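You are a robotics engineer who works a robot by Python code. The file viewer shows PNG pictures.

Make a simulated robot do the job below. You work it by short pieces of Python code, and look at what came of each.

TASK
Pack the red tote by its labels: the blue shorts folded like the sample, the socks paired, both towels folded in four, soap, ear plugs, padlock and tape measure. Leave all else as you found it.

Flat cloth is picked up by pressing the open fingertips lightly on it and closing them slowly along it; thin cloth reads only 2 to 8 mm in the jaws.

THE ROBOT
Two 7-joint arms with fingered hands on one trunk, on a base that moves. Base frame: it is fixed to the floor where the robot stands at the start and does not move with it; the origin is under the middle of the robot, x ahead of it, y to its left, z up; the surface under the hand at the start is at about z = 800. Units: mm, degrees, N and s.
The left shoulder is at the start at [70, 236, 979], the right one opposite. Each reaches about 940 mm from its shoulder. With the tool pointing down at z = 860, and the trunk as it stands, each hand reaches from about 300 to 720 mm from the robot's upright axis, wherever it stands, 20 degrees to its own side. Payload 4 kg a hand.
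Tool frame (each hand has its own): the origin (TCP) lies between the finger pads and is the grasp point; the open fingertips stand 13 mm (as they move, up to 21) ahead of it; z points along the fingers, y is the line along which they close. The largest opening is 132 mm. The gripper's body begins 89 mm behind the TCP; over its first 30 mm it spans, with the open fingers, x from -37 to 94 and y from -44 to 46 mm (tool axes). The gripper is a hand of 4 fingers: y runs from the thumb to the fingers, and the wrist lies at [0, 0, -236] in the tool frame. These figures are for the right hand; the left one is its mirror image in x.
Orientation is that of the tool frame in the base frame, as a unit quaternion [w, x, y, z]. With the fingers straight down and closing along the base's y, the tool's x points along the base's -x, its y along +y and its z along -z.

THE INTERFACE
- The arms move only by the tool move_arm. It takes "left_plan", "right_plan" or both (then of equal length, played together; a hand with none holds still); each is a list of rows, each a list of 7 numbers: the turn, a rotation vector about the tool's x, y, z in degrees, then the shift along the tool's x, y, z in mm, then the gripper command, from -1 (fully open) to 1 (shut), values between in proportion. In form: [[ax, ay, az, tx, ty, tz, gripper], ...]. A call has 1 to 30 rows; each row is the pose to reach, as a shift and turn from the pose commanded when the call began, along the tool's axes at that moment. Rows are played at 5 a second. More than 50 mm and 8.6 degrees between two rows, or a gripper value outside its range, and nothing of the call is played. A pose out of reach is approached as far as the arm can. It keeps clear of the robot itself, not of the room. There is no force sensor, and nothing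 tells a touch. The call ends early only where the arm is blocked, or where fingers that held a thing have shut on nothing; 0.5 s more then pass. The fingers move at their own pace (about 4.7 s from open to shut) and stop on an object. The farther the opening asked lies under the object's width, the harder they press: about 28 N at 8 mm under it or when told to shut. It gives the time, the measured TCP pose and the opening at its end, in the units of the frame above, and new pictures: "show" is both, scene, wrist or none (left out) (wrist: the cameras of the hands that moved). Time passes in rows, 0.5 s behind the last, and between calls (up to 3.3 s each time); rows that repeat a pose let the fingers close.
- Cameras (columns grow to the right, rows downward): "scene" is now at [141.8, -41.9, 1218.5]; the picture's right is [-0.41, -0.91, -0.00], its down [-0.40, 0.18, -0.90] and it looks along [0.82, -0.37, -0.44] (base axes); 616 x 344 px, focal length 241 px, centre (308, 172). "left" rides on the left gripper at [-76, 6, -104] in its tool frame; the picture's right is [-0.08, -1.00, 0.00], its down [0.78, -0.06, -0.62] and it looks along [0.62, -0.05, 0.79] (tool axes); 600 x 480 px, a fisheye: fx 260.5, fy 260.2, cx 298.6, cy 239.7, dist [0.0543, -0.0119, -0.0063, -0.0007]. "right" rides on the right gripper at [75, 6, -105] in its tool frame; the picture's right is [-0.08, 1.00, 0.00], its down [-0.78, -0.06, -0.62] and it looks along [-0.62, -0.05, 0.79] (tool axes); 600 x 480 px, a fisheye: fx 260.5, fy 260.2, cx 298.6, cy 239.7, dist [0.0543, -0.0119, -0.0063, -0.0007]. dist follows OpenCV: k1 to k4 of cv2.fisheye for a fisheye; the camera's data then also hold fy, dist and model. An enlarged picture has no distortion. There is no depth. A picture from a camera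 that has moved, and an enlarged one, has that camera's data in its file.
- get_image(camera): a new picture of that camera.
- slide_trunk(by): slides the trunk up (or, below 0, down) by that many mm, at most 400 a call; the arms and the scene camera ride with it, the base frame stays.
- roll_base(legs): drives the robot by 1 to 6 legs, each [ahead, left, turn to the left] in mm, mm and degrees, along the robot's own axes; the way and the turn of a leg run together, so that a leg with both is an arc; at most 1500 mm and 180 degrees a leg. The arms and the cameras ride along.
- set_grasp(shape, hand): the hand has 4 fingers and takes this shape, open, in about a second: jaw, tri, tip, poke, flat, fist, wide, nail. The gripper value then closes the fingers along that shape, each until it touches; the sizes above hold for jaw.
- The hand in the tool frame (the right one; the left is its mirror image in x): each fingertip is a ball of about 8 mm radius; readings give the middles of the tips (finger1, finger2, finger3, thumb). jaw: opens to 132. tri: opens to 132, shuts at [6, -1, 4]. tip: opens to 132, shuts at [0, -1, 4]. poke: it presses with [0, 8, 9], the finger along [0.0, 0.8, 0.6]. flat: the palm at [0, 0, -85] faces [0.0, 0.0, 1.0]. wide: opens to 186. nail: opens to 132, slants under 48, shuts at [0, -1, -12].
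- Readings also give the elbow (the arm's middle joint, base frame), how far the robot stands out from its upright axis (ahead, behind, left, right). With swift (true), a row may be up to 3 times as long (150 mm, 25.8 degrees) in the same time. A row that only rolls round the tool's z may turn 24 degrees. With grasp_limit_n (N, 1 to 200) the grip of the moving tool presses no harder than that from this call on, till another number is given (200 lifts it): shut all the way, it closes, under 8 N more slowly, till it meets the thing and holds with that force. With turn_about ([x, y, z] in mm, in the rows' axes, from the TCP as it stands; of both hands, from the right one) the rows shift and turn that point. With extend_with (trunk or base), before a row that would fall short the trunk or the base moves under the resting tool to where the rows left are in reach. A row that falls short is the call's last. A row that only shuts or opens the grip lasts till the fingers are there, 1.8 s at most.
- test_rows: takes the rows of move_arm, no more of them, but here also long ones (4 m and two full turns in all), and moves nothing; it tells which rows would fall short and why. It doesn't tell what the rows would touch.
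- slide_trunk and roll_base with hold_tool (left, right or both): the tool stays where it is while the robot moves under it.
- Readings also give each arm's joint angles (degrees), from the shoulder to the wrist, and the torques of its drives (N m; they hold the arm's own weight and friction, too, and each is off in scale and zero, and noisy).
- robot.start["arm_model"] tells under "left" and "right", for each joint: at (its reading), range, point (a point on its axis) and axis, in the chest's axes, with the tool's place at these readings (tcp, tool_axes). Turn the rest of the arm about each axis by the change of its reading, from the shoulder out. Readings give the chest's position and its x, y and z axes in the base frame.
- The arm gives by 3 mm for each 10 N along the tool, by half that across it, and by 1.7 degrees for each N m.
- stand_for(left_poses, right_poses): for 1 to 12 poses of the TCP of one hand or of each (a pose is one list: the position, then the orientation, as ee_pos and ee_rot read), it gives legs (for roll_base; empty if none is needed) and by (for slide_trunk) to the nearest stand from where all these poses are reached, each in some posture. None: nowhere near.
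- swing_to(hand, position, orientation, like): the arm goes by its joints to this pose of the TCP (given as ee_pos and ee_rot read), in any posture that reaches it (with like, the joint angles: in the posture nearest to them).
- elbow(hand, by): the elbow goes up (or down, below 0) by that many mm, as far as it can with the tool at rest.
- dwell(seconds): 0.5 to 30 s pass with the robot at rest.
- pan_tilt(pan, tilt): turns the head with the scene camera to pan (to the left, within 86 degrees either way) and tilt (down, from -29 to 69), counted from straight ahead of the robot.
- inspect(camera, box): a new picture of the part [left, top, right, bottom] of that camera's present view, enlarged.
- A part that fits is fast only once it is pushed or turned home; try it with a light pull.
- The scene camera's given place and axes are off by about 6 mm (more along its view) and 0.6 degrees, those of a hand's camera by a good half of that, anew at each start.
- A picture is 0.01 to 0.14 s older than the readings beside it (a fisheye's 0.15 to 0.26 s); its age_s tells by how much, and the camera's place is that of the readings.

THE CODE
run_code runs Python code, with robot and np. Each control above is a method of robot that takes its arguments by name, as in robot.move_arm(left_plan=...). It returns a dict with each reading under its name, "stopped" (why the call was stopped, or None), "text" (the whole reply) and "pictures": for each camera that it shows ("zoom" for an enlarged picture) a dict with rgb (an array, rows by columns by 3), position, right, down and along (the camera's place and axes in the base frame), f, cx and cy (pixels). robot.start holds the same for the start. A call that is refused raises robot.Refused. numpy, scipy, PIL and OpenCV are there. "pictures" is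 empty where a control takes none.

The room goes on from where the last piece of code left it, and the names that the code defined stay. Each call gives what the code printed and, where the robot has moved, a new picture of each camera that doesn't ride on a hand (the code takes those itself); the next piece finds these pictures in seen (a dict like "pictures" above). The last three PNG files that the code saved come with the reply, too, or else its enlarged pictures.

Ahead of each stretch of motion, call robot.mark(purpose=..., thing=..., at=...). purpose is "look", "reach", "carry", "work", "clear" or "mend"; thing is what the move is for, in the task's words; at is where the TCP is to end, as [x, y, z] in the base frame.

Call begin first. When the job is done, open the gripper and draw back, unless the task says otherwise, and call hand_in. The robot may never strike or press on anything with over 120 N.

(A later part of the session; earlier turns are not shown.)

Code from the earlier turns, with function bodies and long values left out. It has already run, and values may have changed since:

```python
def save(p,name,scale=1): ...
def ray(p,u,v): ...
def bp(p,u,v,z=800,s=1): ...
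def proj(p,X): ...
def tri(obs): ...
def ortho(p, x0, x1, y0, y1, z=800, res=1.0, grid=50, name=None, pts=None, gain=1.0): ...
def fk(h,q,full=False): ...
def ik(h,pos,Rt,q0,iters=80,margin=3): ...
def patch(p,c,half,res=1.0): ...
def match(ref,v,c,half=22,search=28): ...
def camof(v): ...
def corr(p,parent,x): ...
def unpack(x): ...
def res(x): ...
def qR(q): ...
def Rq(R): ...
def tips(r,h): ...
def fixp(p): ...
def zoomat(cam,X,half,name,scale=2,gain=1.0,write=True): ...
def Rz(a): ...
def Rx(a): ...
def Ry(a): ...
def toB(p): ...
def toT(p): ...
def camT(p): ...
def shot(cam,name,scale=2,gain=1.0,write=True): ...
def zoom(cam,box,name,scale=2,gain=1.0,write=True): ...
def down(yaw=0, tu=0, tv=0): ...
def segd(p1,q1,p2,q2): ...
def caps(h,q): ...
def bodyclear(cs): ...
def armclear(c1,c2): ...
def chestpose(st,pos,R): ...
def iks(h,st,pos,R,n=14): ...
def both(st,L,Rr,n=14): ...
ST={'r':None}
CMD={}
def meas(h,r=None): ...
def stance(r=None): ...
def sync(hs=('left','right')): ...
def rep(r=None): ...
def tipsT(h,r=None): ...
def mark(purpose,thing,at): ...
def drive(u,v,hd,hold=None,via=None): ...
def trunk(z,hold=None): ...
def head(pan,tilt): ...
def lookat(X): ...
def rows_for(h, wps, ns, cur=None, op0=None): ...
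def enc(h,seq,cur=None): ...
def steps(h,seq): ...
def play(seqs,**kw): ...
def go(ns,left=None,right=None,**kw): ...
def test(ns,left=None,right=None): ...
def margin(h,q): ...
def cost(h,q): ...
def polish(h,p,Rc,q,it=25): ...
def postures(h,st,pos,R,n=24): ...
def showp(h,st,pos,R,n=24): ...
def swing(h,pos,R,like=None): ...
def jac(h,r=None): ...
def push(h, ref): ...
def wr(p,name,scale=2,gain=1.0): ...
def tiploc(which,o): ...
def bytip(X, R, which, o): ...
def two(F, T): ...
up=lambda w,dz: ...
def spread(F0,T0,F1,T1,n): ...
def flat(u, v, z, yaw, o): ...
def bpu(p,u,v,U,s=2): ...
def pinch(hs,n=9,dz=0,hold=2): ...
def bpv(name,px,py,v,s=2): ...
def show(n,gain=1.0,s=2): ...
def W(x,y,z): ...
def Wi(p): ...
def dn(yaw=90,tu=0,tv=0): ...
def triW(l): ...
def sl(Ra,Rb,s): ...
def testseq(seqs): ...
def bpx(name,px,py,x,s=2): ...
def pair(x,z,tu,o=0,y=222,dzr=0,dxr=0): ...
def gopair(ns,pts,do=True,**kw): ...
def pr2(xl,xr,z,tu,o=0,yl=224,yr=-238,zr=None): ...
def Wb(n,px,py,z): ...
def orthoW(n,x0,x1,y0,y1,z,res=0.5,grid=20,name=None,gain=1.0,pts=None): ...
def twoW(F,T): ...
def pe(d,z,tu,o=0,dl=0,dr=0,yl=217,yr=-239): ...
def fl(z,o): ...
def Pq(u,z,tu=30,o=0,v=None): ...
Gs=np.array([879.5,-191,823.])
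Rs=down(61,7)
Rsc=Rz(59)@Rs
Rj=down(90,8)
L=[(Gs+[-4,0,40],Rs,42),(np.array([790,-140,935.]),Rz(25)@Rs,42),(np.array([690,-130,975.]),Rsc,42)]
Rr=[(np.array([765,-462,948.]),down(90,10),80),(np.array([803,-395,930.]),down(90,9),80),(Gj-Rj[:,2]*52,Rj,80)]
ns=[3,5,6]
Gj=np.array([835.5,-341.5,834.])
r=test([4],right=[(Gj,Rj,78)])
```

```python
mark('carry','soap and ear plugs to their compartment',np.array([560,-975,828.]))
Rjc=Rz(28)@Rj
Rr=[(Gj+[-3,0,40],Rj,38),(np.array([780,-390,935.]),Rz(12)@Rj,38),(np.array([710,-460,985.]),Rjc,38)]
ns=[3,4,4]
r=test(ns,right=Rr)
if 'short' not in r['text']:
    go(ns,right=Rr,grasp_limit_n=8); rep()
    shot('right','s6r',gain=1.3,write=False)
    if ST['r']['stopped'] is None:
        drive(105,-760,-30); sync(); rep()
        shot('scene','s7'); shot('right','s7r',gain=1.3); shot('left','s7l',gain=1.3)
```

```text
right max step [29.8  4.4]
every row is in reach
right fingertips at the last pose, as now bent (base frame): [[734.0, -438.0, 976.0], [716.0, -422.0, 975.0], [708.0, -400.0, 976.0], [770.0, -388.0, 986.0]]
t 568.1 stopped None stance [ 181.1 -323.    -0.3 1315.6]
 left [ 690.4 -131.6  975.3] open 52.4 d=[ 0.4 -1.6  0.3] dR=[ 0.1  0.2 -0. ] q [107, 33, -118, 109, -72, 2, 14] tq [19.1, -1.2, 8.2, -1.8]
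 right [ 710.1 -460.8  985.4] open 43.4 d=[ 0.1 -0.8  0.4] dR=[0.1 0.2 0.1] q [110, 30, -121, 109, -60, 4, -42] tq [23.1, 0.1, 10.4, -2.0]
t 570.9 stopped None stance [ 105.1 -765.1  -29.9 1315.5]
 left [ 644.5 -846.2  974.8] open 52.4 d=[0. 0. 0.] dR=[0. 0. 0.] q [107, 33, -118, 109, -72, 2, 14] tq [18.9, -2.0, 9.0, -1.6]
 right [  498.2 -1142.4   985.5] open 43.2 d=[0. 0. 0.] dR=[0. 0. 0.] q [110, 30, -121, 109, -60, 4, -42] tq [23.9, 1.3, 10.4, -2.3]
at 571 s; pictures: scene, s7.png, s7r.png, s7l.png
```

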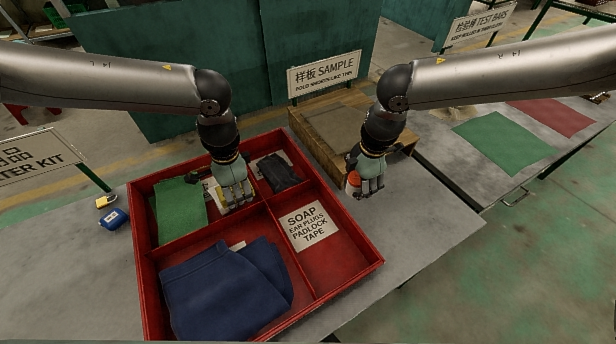

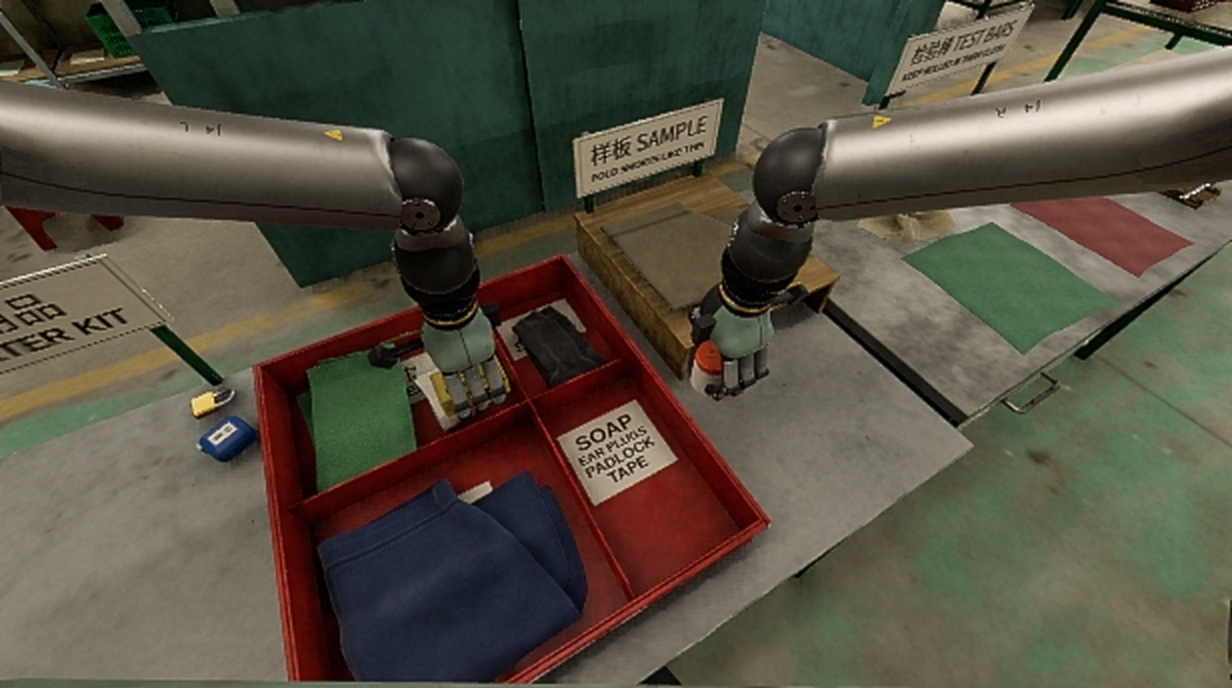

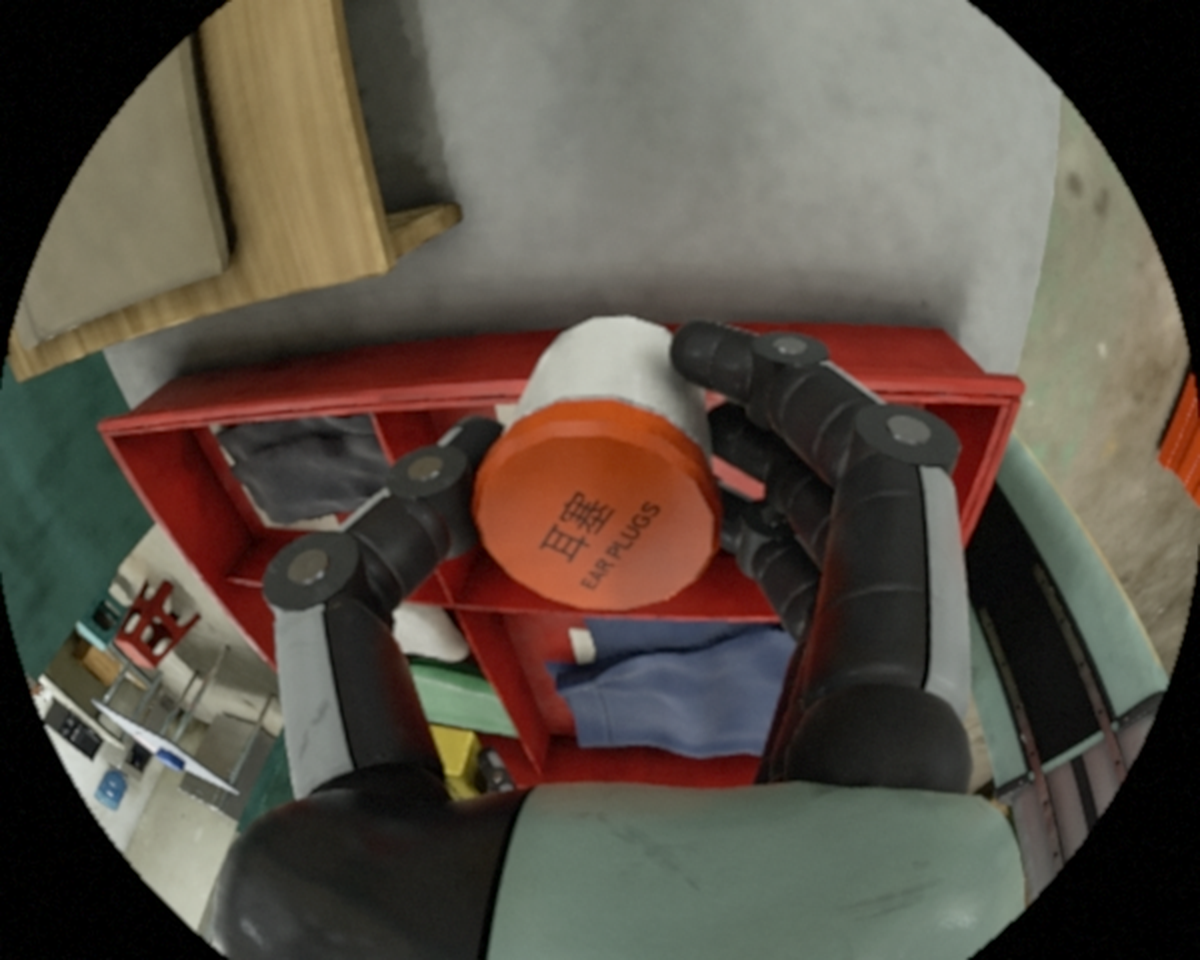

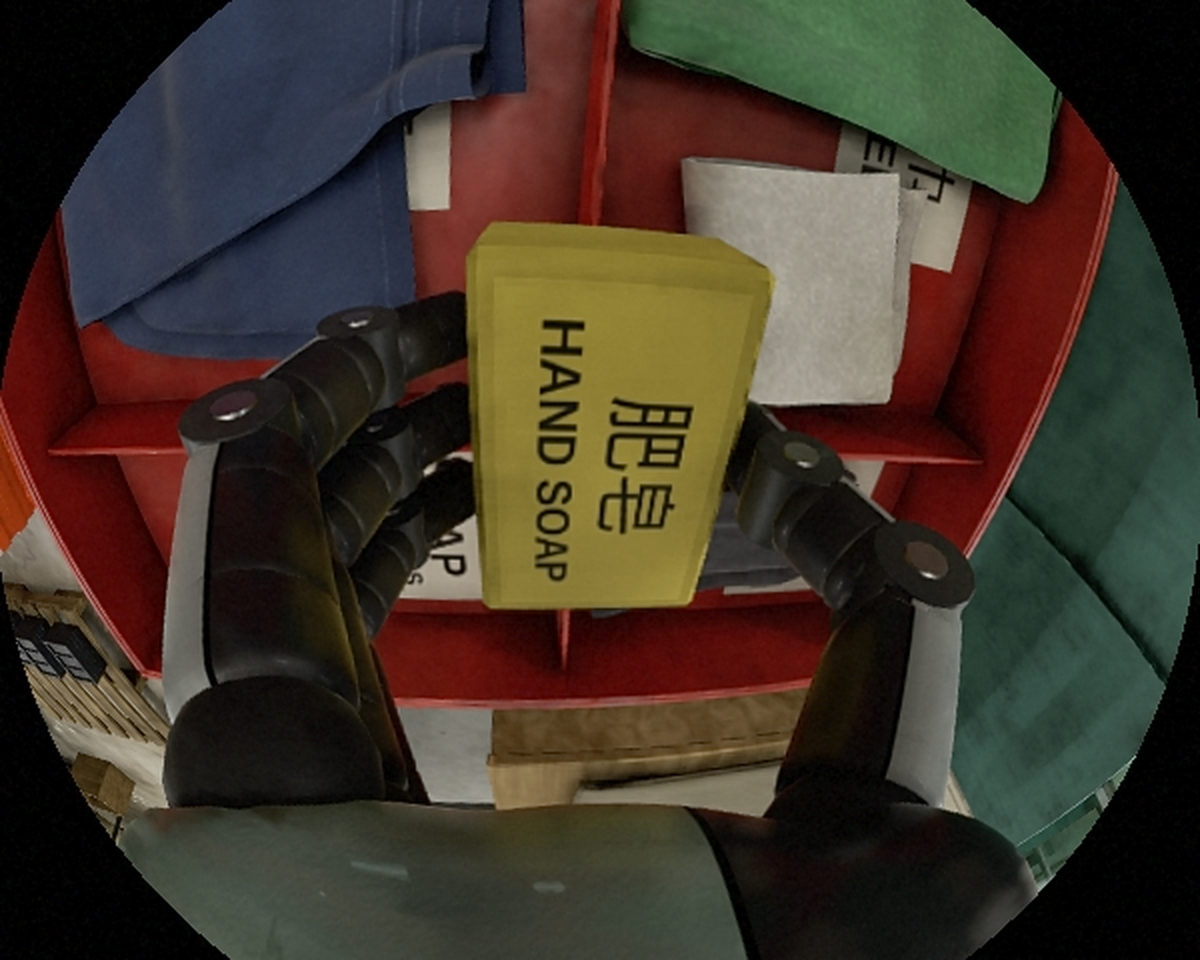

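```python
ortho('s7',280,700,-1150,-880,z=805,res=0.5,grid=20,name='s7o',gain=1.3)
Rsp=Rz(29)@Rs
Ps=np.array([560,-977,825.])
L=[(np.array([580,-950,945.]),Rsp,42),(Ps+[-4,0,55],Rsp,42),(Ps+[0,0,10],Rsp,42),(Ps,Rsp,42)]
r=test([4,3,3,2],left=L); print(r['text'][:400])
```

```text
left max step [39.3  0.1]
every row is in reach
left fingertips at the last pose, as now bent (base frame): [[599.0, -911.0, 817.0], [600.0, -934.0, 816.0], [602.0, -957.0, 815.0], [670.0, -929.0, 826.0]]
every row is in reach
left fingertips at the last pose, as now bent (base frame): [[599.0, -911.0, 817.0], [600.0, -934.0, 816.0], [602.0, -957.0, 815.0], [670.0, -929.0, 826.0]]
at 571 s; pictures: scene, s7o.png
```

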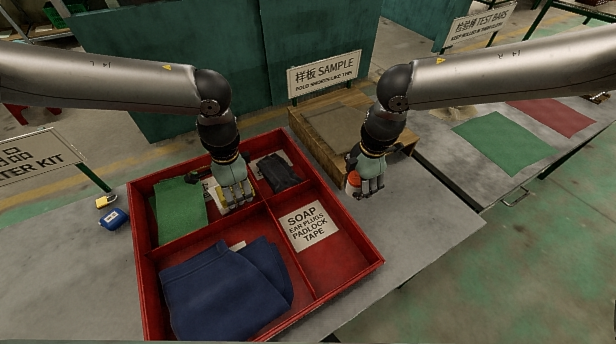

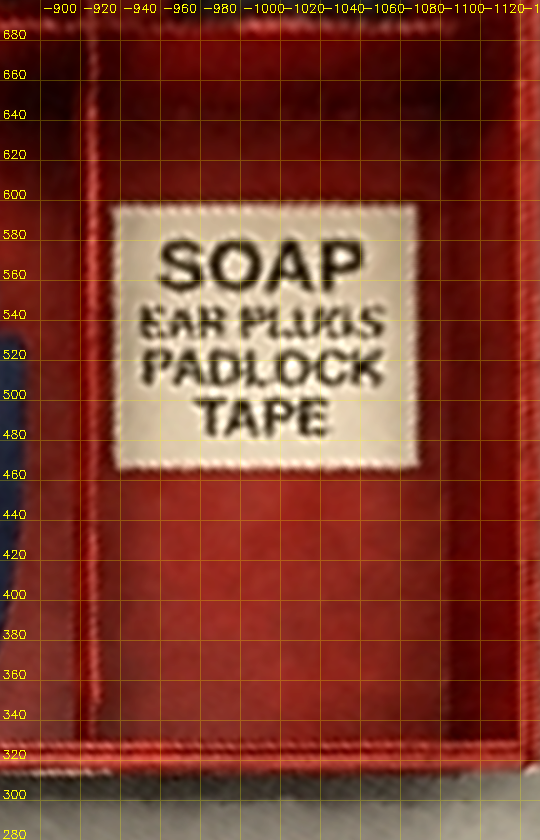

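```python
Ps=np.array([560,-974,825.])
mark('carry','soap',Ps)
L=[(np.array([585,-945,950.]),Rsp,42),(Ps+[-2,0,62],Rsp,42)]
go([4,4],left=L,grasp_limit_n=8); rep()
shot('left','s8l',gain=1.4)
ortho('s8l',460,680,-1120,-880,z=805,res=0.35,grid=20,name='s8lo',gain=1.4)
```

```text
t 573.0 stopped None stance [ 104.9 -765.6  -29.9 1315.4]
 left [ 556.7 -976.1  886.5] open 52.4 d=[-1.3 -2.1 -0.5] dR=[ 0.2 -0.3  0.2] q [96, 7, -120, 95, -67, -1, 27] tq [20.6, 0.7, 8.6, -0.8]
 right [  496.8 -1146.1   985. ] open 43.2 d=[-1.4 -3.7 -0.5] dR=[ 0.1 -0.1  0. ] q [110, 30, -121, 109, -60, 4, -42] tq [23.9, 1.0, 10.8, -1.9]
at 573 s; pictures: scene, s8l.png, s8lo.png
```

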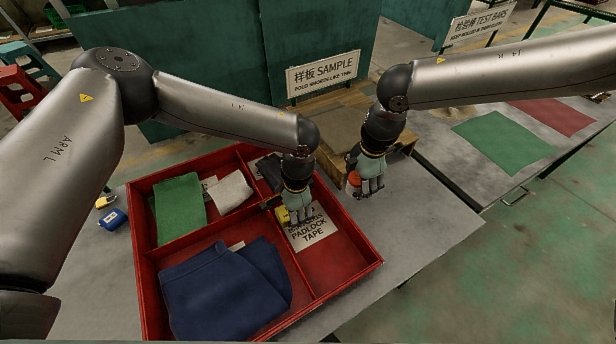

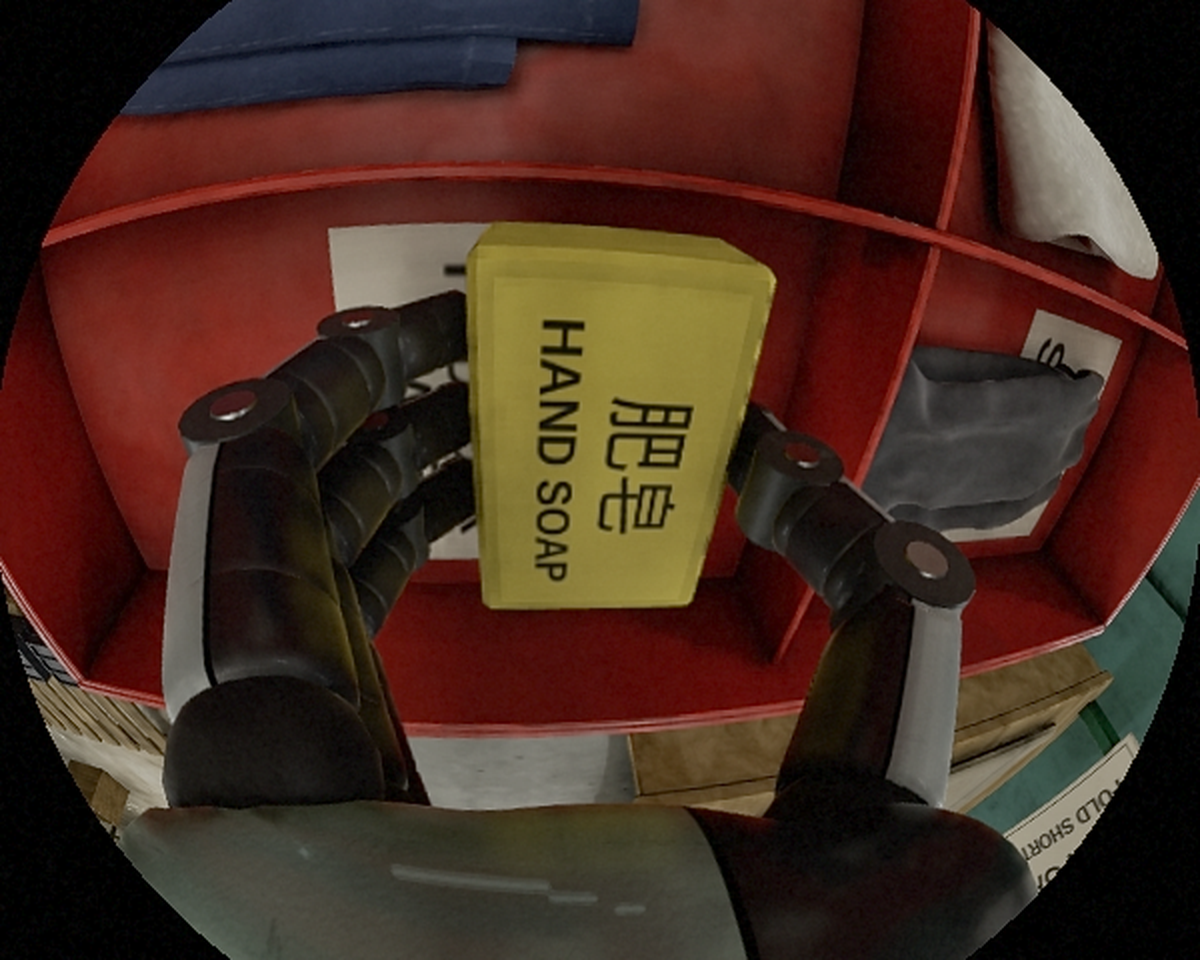

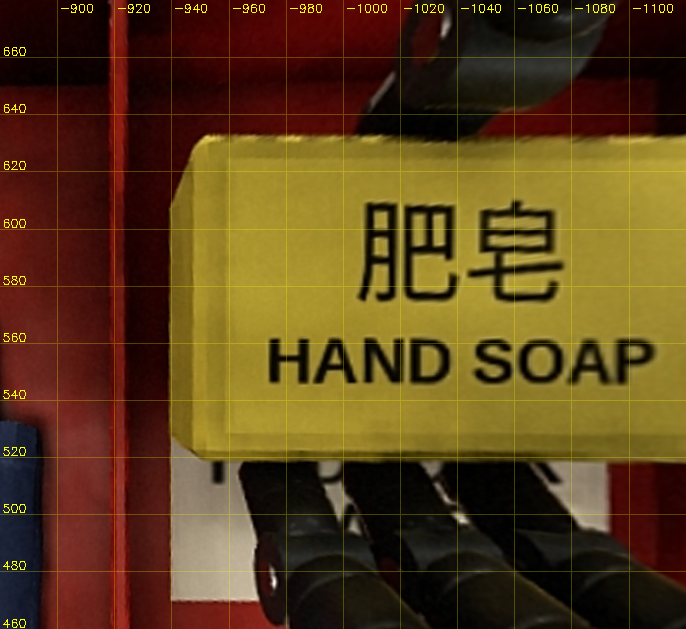

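```python
go([3,2],left=[(Ps+[0,0,9],Rsp,42),(Ps,Rsp,42)],grasp_limit_n=8); rep()
shot('left','s9l',gain=1.4)
```

```text
t 574.2 stopped None stance [ 104.9 -765.6  -29.9 1315.4]
 left [ 558.9 -976.9  826.5] open 52.4 d=[-1.1 -2.9  1.5] dR=[ 0.2 -0.3  0. ] q [89, 5, -123, 88, -62, -4, 23] tq [18.8, -0.2, 6.8, -1.0]
 right [  496.7 -1145.9   985.2] open 43.2 d=[-1.5 -3.5 -0.3] dR=[ 0.1 -0.1  0. ] q [110, 30, -121, 109, -60, 4, -42] tq [22.8, 0.2, 10.3, -1.9]
at 574 s; pictures: scene, s9l.png
```

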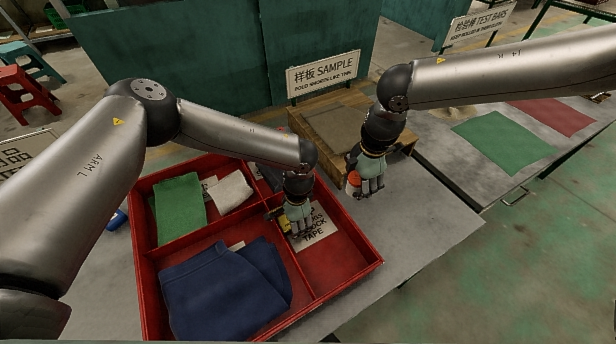

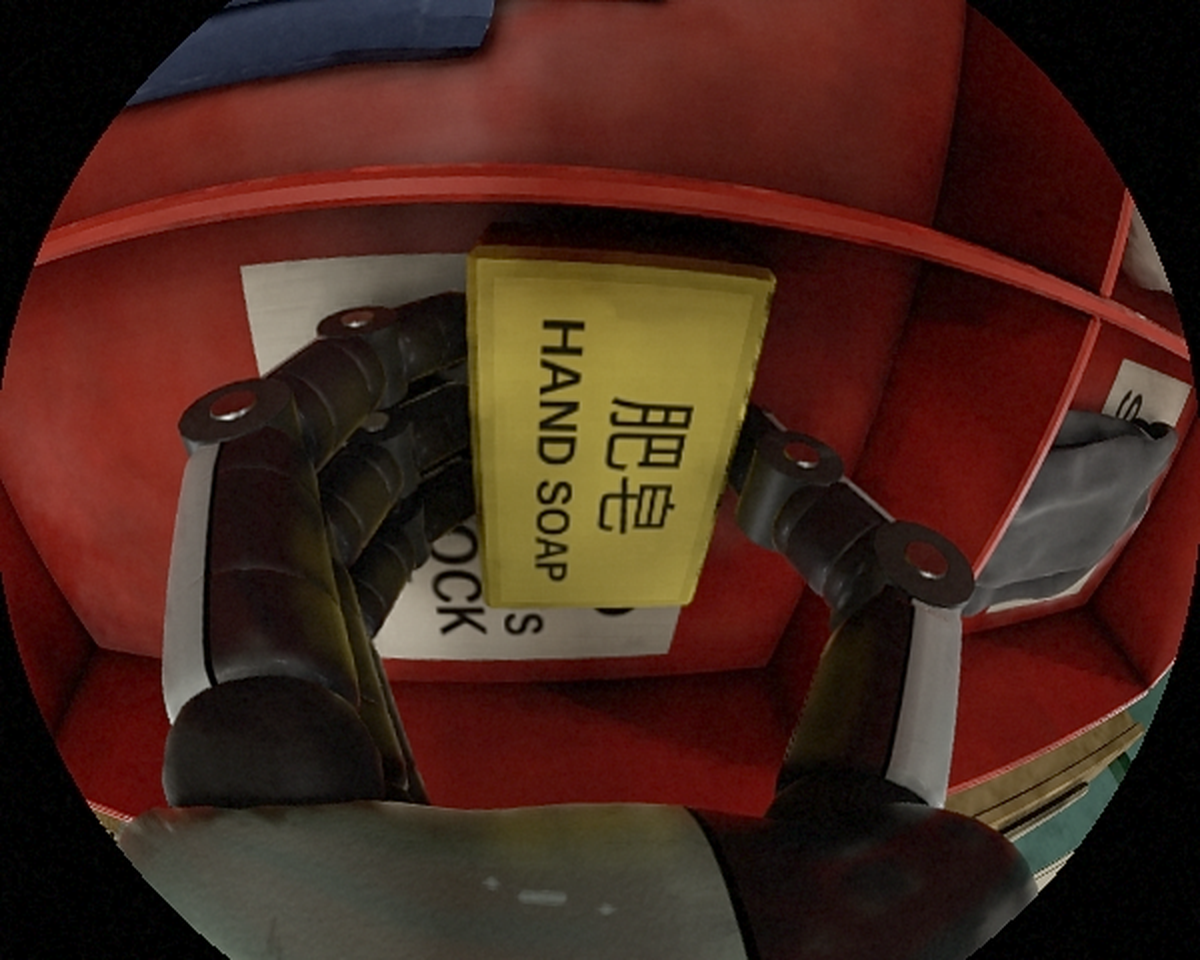

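```python
mark('clear','soap',np.array([610,-820,985.]))
go([4],left=[(Ps+[0,0,1.5],Rsp,72)])
Rjp=Rj.copy()
Pj=np.array([556,-1054,837.])
pr,Rr0=CMD['right']
L=[(Ps+[-6,0,70],Rsp,72),(np.array([575,-915,960.]),Rz(-8)@Rsp,62),(np.array([612,-815,990.]),down(62,10),50)]
Rr=[(pr,Rr0,38),(np.array([520,-1120,975.]),Rjp,38),(Pj+[-2,0,68],Rjp,38)]
ns=[3,4,5]
r=test(ns,left=L,right=Rr); print(r['text'][:50])
if 'short' not in r['text']:
    mark('carry','ear plugs',Pj)
    go(ns,left=L,right=Rr,grasp_limit_n=8); rep()
    shot('right','s10r',gain=1.4)
    ortho('s10r',460,680,-1140,-900,z=805,res=0.35,grid=20,name='s10ro',gain=1.4)
    ortho('s10r',460,680,-1140,-900,z=885,res=0.35,grid=20,name='s10rp',gain=1.4)
```

```text
left max step [25.8  5. ]
right max step [26.8  0.5]
every row is in reach
left fingertips at the last pose, as now bent (base frame): [[645.0, -728.0, 981.0], [636.0, -749.0, 979.0], [622.0, -768.0, 976.0], [715.0, -784.0, 993.0]]
right fingertips at the last pose, as now bent (base frame): [[611.0, -1034.0, 896.0], [602.0, -1012.0, 894.0], [606.0, -989.0, 896.0], [664.0, -1007.0, 906.0]]
every row is in reach
left fingertips at the last 
t 579.7 stopped None stance [ 104.9 -765.6  -29.9 1315.9]
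 left [ 611.8 -815.6  990.4] open 50.4 d=[-0.2 -0.6  0.4] dR=[ 0.  -0.3 -0.1] q [113, 38, -122, 125, -70, -4, -6] tq [16.6, -1.5, 7.3, -1.1]
 right [  553.2 -1056.1   904.6] open 43.2 d=[-0.8 -2.1 -0.4] dR=[ 0.2 -0.1  0.1] q [98, 13, -120, 95, -56, -1, -38] tq [25.9, 1.7, 10.4, -1.8]
at 580 s; pictures: scene, s10r.png, s10ro.png, s10rp.png
```

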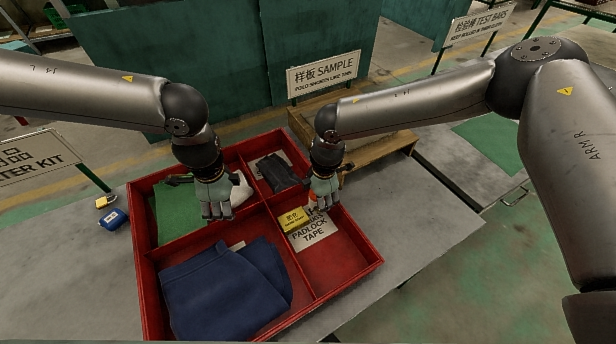

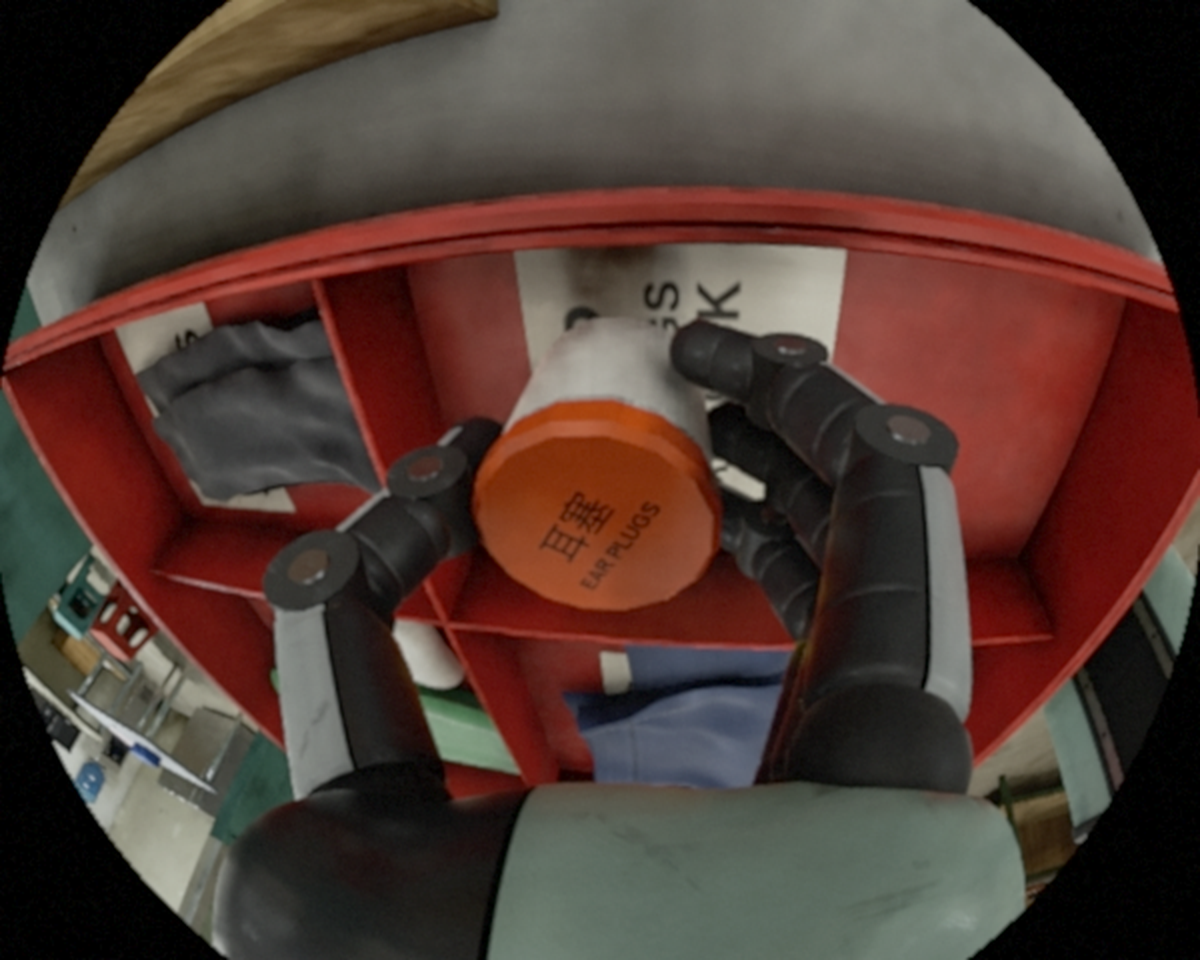

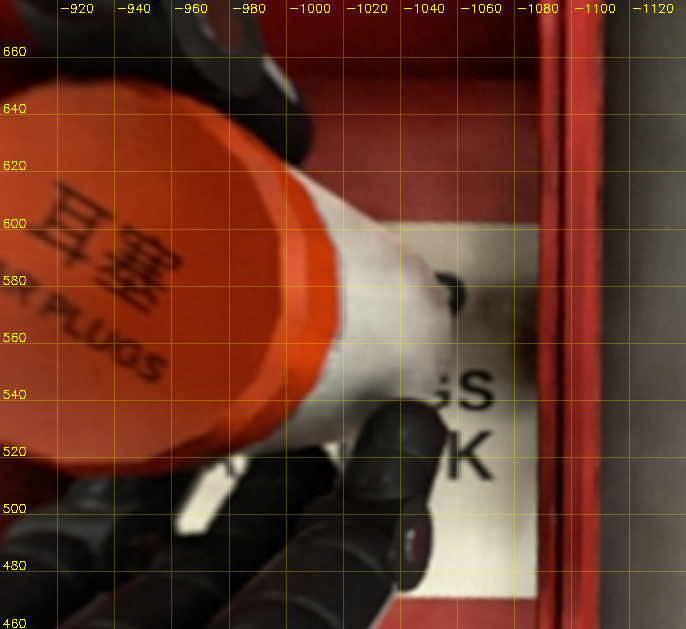

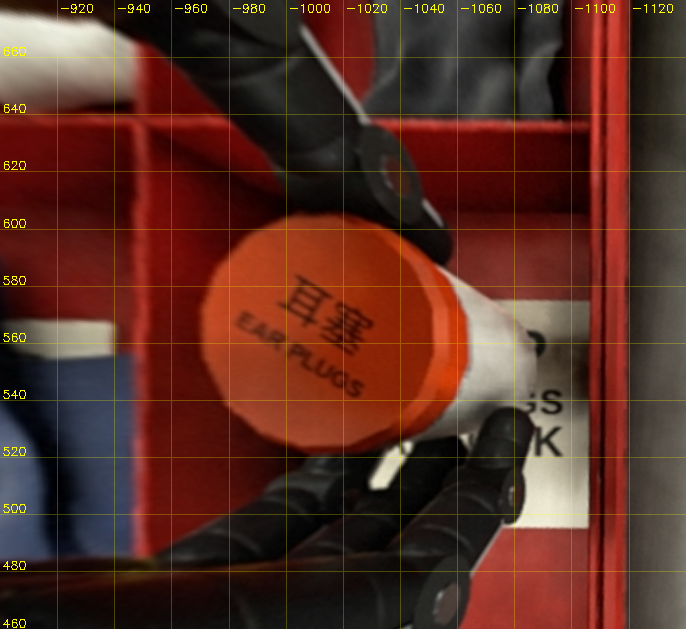

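```python
Pj=np.array([557,-1058.5,836.5])
go([4,2],right=[(Pj+[0,0,9],Rjp,38),(Pj,Rjp,38)],grasp_limit_n=8); rep()
shot('right','s11r',gain=1.4)
```

```text
t 581.2 stopped None stance [ 104.9 -765.6  -29.9 1316.5]
 left [ 611.4 -815.4  990.8] open 50.4 d=[-0.6 -0.4  0.8] dR=[ 0.  -0.3 -0.1] q [113, 38, -122, 125, -70, -5, -6] tq [15.5, -2.4, 7.4, -1.3]
 right [  557.  -1060.5   839.1] open 43.2 d=[ 0.  -2.   2.6] dR=[ 0.1 -0.2  0.1] q [92, 10, -124, 88, -50, -4, -42] tq [22.3, 0.8, 8.0, -1.6]
at 581 s; pictures: scene, s11r.png
```

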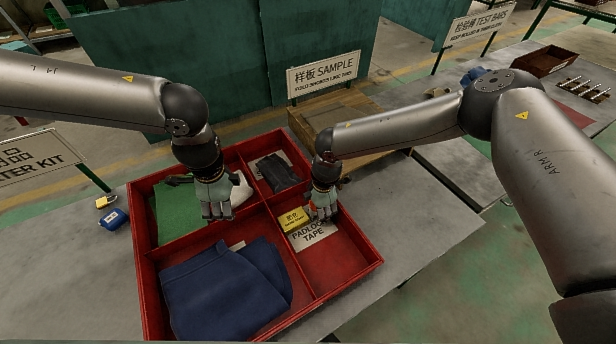

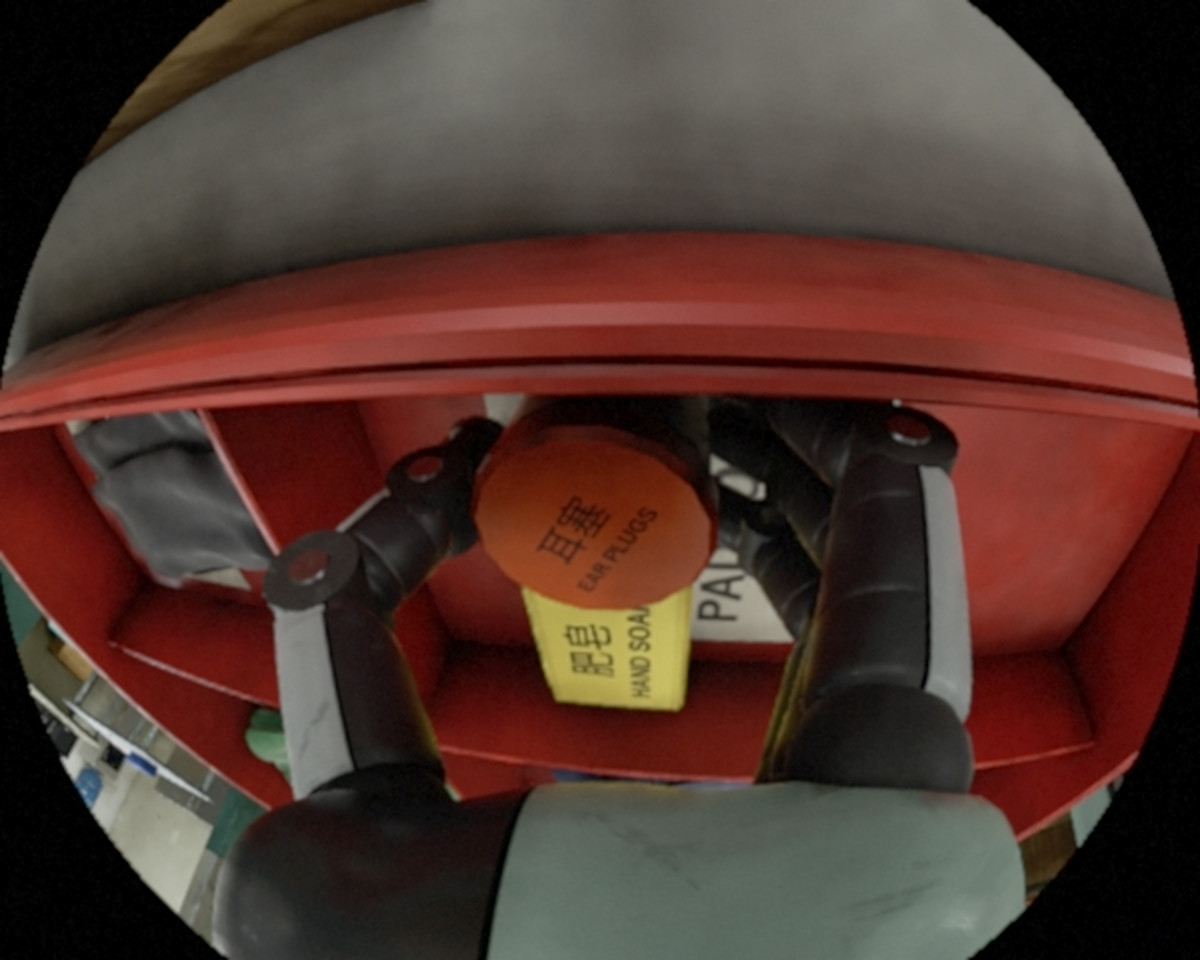

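```python
mark('clear','ear plugs',np.array([500,-1120,1040.]))
w=[(Pj+[0,0,2.5],Rjp,60),(Pj+[0,0,2.5],Rjp,76),(Pj+[-2,0,65],Rjp,78),(np.array([530,-1085,985.]),down(89,6),82),(np.array([505,-1120,1035.]),down(88,5),86)]
ns=[2,3,3,3,3]
go(ns,right=w); rep()
for tz in (1316,1236):
    st=(180,-470,0,tz); print('trunk',tz)
    showp('right',st,np.array([848,-476,823.]),down(118,4,2))
    showp('left',st,np.array([952,-428,834.]),down(92,23))
    showp('left',st,np.array([845,-380,816.]),down(92,0))
st=(105,-760,-30,1236); print('place')
showp('left',st,np.array([410,-965,820.]),down(90,0)); showp('right',st,np.array([410,-1052,828.]),down(90,4))
zoomat('scene',np.array([520,-1010,820.]),170,'s12z',gain=1.4)
```

```text
t 586.7 stopped None stance [ 104.9 -765.6  -29.9 1315.5]
 left [ 611.7 -816.5  990.3] open 50.4 d=[-0.3 -1.5  0.3] dR=[ 0.  -0.3 -0.1] q [113, 38, -122, 125, -70, -4, -6] tq [16.7, -1.9, 7.4, -1.3]
 right [  504.2 -1121.6  1033.9] open 83.6 d=[-0.8 -1.6 -1.1] dR=[ 0.2 -0.2  0.2] q [114, 27, -116, 107, -66, 12, -39] tq [23.1, 0.2, 10.3, -2.5]
trunk 1316
   right [56, -9, -25, 26, -52, -69, -135] margin 13 body 147 elbow [ 367. -167. -164.]
   right [44, -18, -14, 42, 26, -83, 148] margin 4 body 105 elbow [ 316. -118. -214.]
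   right [79, -15, -136, 24, -54, 31, -63] margin 7 body 165 elbow [ 386. -121.  -85.]
   right [74, -19, 128, 9, 58, 35, 55] margin 3 body 164 elbow [ 385. -144. -112.]
   left [57, -6, -36, 26, -26, -55, -123] margin 16 body 152 elbow [ 370.  180. -164.]
   left [72, -17, 124, 8, 36, 30, 73] margin 5 body 165 elbow [ 385.  158. -120.]
   left [61, -22, 15, 13, 36, -42, 157] margin 1 body 147 elbow [ 368.  116. -129.]
   left [52, -4, -13, 32, -52, -80, -115] margin 18 body 147 elbow [ 358.  205. -190.]
   left [79, -8, -134, 25, -58, 31, -41] margin 13 body 177 elbow [398. 166. -86.]
   left [48, -16, -7, 35, 48, -83, 151] margin 6 body 119 elbow [ 335.  135. -198.]
   left [74, -13, 126, 11, 63, 34, 81] margin 8 body 175 elbow [ 393.  181. -111.]
trunk 1236
   right [90, -8, -123, 40, -62, 23, -63] margin 15 body 175 elbow [ 408. -161.  -19.]
   right [54, -12, -7, 40, -63, -90, -131] margin 10 body 140 elbow [ 360. -158. -173.]
   left [60, -3, -34, 38, -45, -64, -107] margin 20 body 166 elbow [ 380.  203. -151.]
   left [71, -3, -59, 28, -57, -42, -83] margin 20 body 177 elbow [400. 194. -96.]
   left [53, -21, -4, 39, 43, -66, 156] margin 1 body 123 elbow [ 343.  108. -170.]
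   left [90, 0, -124, 42, -66, 24, -40] margin 18 body 177 elbow [414. 208. -19.]
   left [46, -10, 2, 53, -44, -103, -129] margin 12 body 125 elbow [ 335.  175. -215.]
   left [49, -11, -23, 48, 57, -102, 149] margin 12 body 126 elbow [ 341.  159. -201.]
place
   left [100, 0, -120, 111, -59, -1, 48] margin 23 body 146 elbow [412. 212.  44.]
   right [99, 26, -121, 120, -61, -9, -29] margin 23 body 175 elbow [ 390. -360.   37.]
at 587 s; pictures: scene, s12z.png
```

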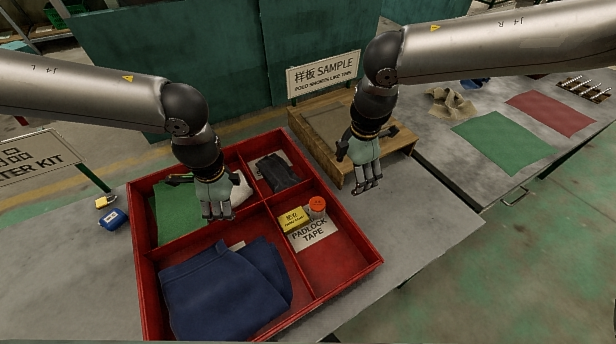

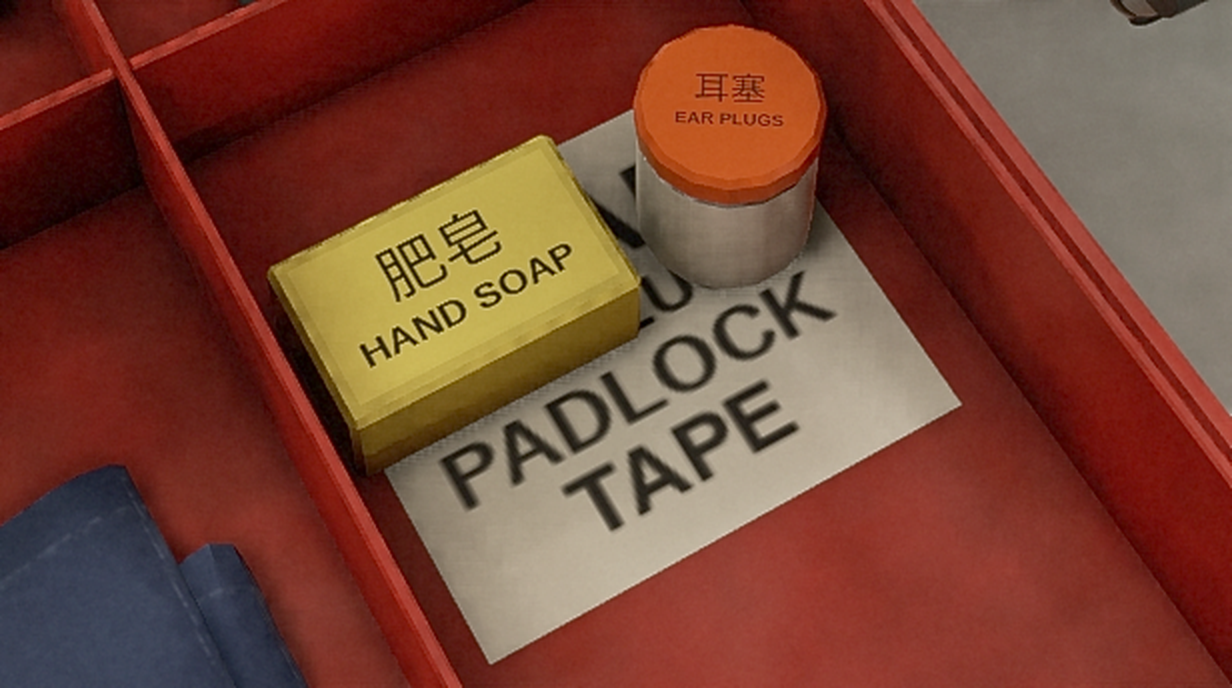

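```python
Gt=np.array([848,-476,824.]); Rt=down(118,5,2)
mark('reach','tape measure',Gt)
drive(178,-405,0); sync(); rep()
w=[(np.array([790,-490,960.]),Rt,86),(Gt-Rt[:,2]*62,Rt,86)]
r=test([4,4],right=w); print(r['text'][:60])
r2=test([4,4,4],right=w+[(Gt,Rt,86)]); print(r2['text'][:300])
if 'short' not in r['text']:
    go([4,4],right=w); rep()
    shot('right','t1r',gain=1.3); zoomat('scene',np.array([880,-460,820.]),140,'t1z',gain=1.3,write=False)
    ortho('t1r',780,1010,-570,-390,z=830,res=0.3,grid=20,name='t1ro',gain=1.3)
```

```text
t 589.6 stopped None stance [ 178.3 -406.3    0.1 1315.4]
 left [ 642.8 -198.   990. ] open 50.4 d=[0. 0. 0.] dR=[0. 0. 0.] q [113, 38, -122, 125, -70, -4, -6] tq [16.0, -1.4, 7.4, -1.6]
 right [ 701.2 -516.3 1033.8] open 83.6 d=[0. 0. 0.] dR=[0. 0. 0.] q [114, 26, -116, 107, -66, 12, -39] tq [23.4, 0.6, 10.4, -2.8]
right max step [32.7  0.3]
every row is in reach
right fingertips at the last pose, as now bent (base frame): [[848.0, -458.0, 877.0], [835.0, -439.0, 876.0], [823.0, -419.0, 876.0], [923.0, -383.0, 887.0]]
every row is in reach
right fingertips at the last pose, as 
right max step [32.7  0.3]
every row is in reach
right fingertips at the last pose, as now bent (base frame): [[853.0, -456.0, 815.0], [841.0, -436.0, 815.0], [828.0, -417.0, 815.0], [928.0, -381.0, 826.0]]
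every row is in reach
right fingertips at the last pose, as now bent (base frame): [[853.0, -456.0, 815.0], [841.0, -436.0, 815.0], [828.0, -417.0, 815.0], [928.0, -381.0, 826.0]]
t 592.3 stopped None stance [ 178.3 -406.3    0.1 1315.5]
 left [ 643.2 -198.5  990.1] open 50.4 d=[ 0.4 -0.4  0.1] dR=[ 0.1 -0.1  0. ] q [113, 38, -122, 125, -70, -4, -6] tq [16.3, -1.7, 7.4, -1.0]
 right [ 843.3 -479.2  886.2] open 83.6 d=[ 0.7 -1.1  0.5] dR=[ 0.2 -0.  -0. ] q [93, 4, -126, 58, -56, 17, -58] tq [29.6, 1.1, 7.8, -3.1]
at 592 s; pictures: scene, t1r.png, t1ro.png
```

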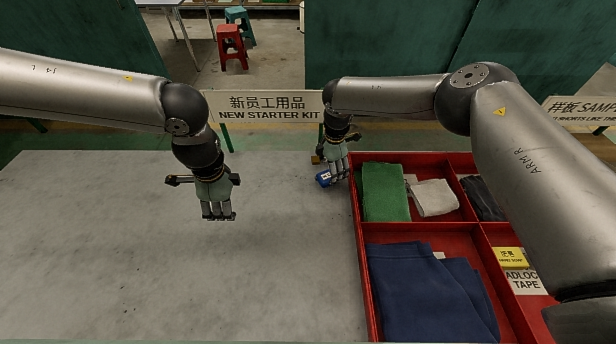

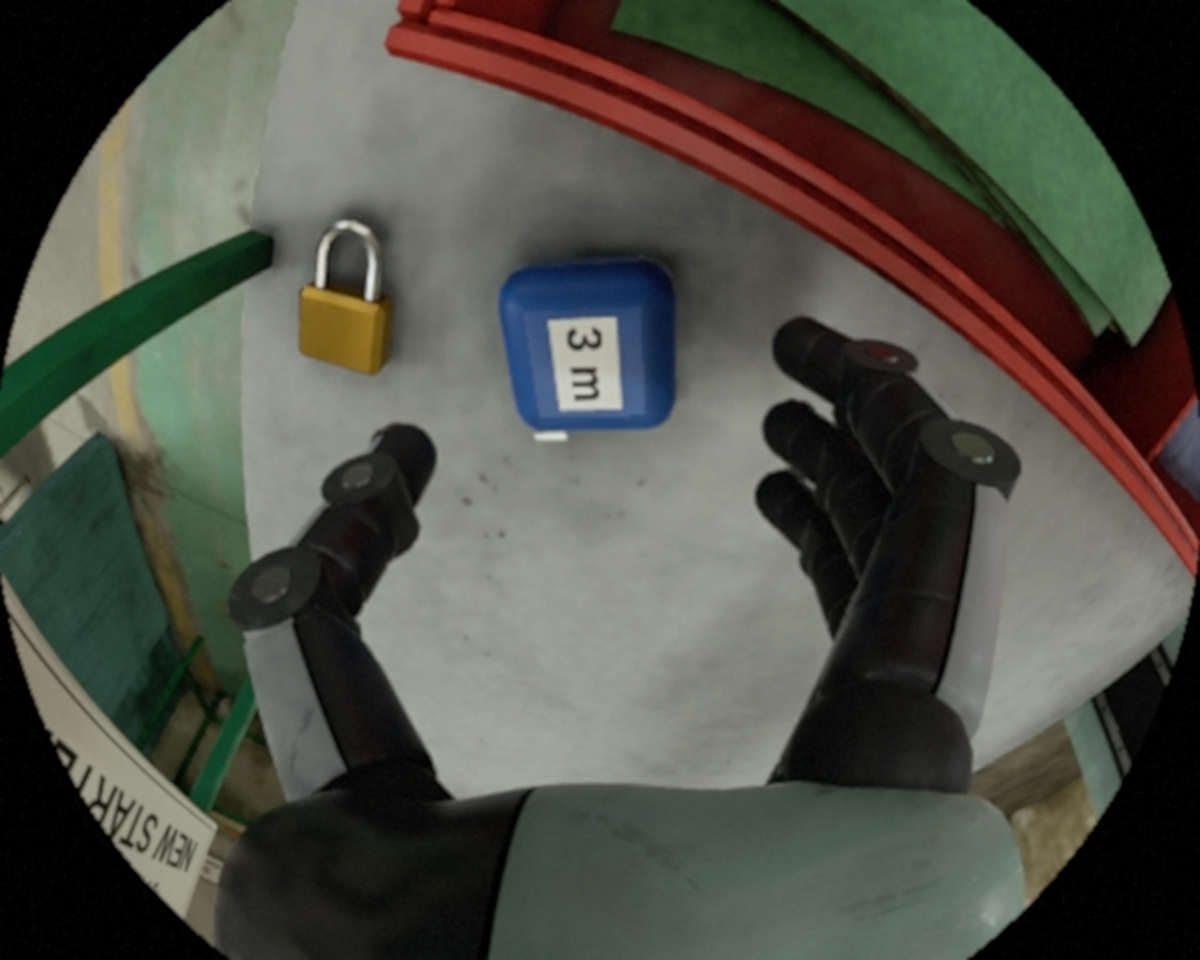

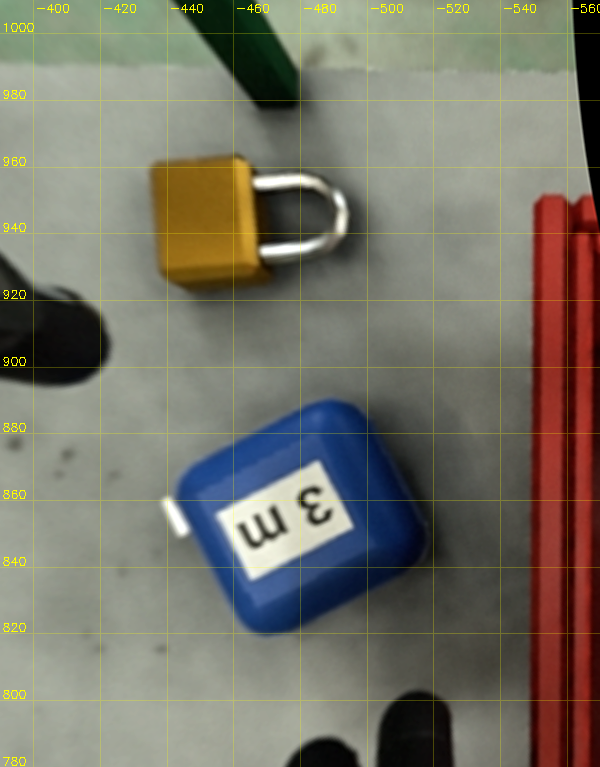

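```python
c,e=tri([('s1b',808,473,2),('t1r',586,364,2)]); print('tape label',c,e)
print('padlock corners', tri([('s1b',640,248,2),('t1r',372,372,2)]), tri([('s1b',643,145,2),('t1r',303,352,2)]), tri([('s1b',755,243,2),('t1r',380,308,2)]), tri([('s1b',755,140,2),('t1r',303,292,2)]))
Gt=np.array([c[0]+0.5,c[1]+0.5,823.5]); Rt=down(116.5,5,2); print(Gt)
if abs(c[0]-852)<8 and abs(c[1]+476)<8:
    r=test([4],right=[(Gt,Rt,84)])
    if 'short' not in r['text']:
        go([4,4,3],right=[(Gt,Rt,82),(Gt,Rt,54),(Gt,Rt,46)],grasp_limit_n=16); rep(); print(tipsT('right'))
        shot('right','t2r',gain=1.3)
```

```text
tape label [ 854.  -474.6  827.3] [0.0, 0.0]
padlock corners (array([ 935.6, -425.4,  809.8]), [0.4, 0.4]) (array([ 970.4, -421.8,  809.2]), [0.9, 0.9]) (array([ 939.5, -452.9,  806.6]), [0.8, 0.8]) (array([ 975.7, -448.3,  805.8]), [0.7, 0.7])
[ 854.5 -474.1  823.5]
right max step [19.2  0.5]
every row is in reach
right fingertips at the last pose, as now bent (base frame): [[858.0, -452.0, 814.0], [846.0, -433.0, 814.0], [835.0, -413.0, 814.0], [935.0, -379.0, 825.0]]
t 596.5 stopped None stance [ 178.3 -406.3    0.1 1315.7]
 left [ 643.  -198.4  990.1] open 50.4 d=[ 0.2 -0.3  0.1] dR=[-0.1 -0.1 -0. ] q [113, 38, -122, 125, -70, -4, -6] tq [15.9, -1.8, 7.0, -1.2]
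 right [ 854.9 -475.5  824. ] open 57.2 d=[ 0.4 -1.4  0.5] dR=[-0.2  0.1  0.3] q [83, -2, -126, 40, -55, 18, -65] tq [29.3, 1.0, 6.5, -3.1]
[[ 832.8 -512.   815.3]
 [ 822.6 -492.7  815.5]
 [ 811.1 -472.   815.7]
 [ 887.6 -459.   824.6]]
at 597 s; pictures: scene, t2r.png
```

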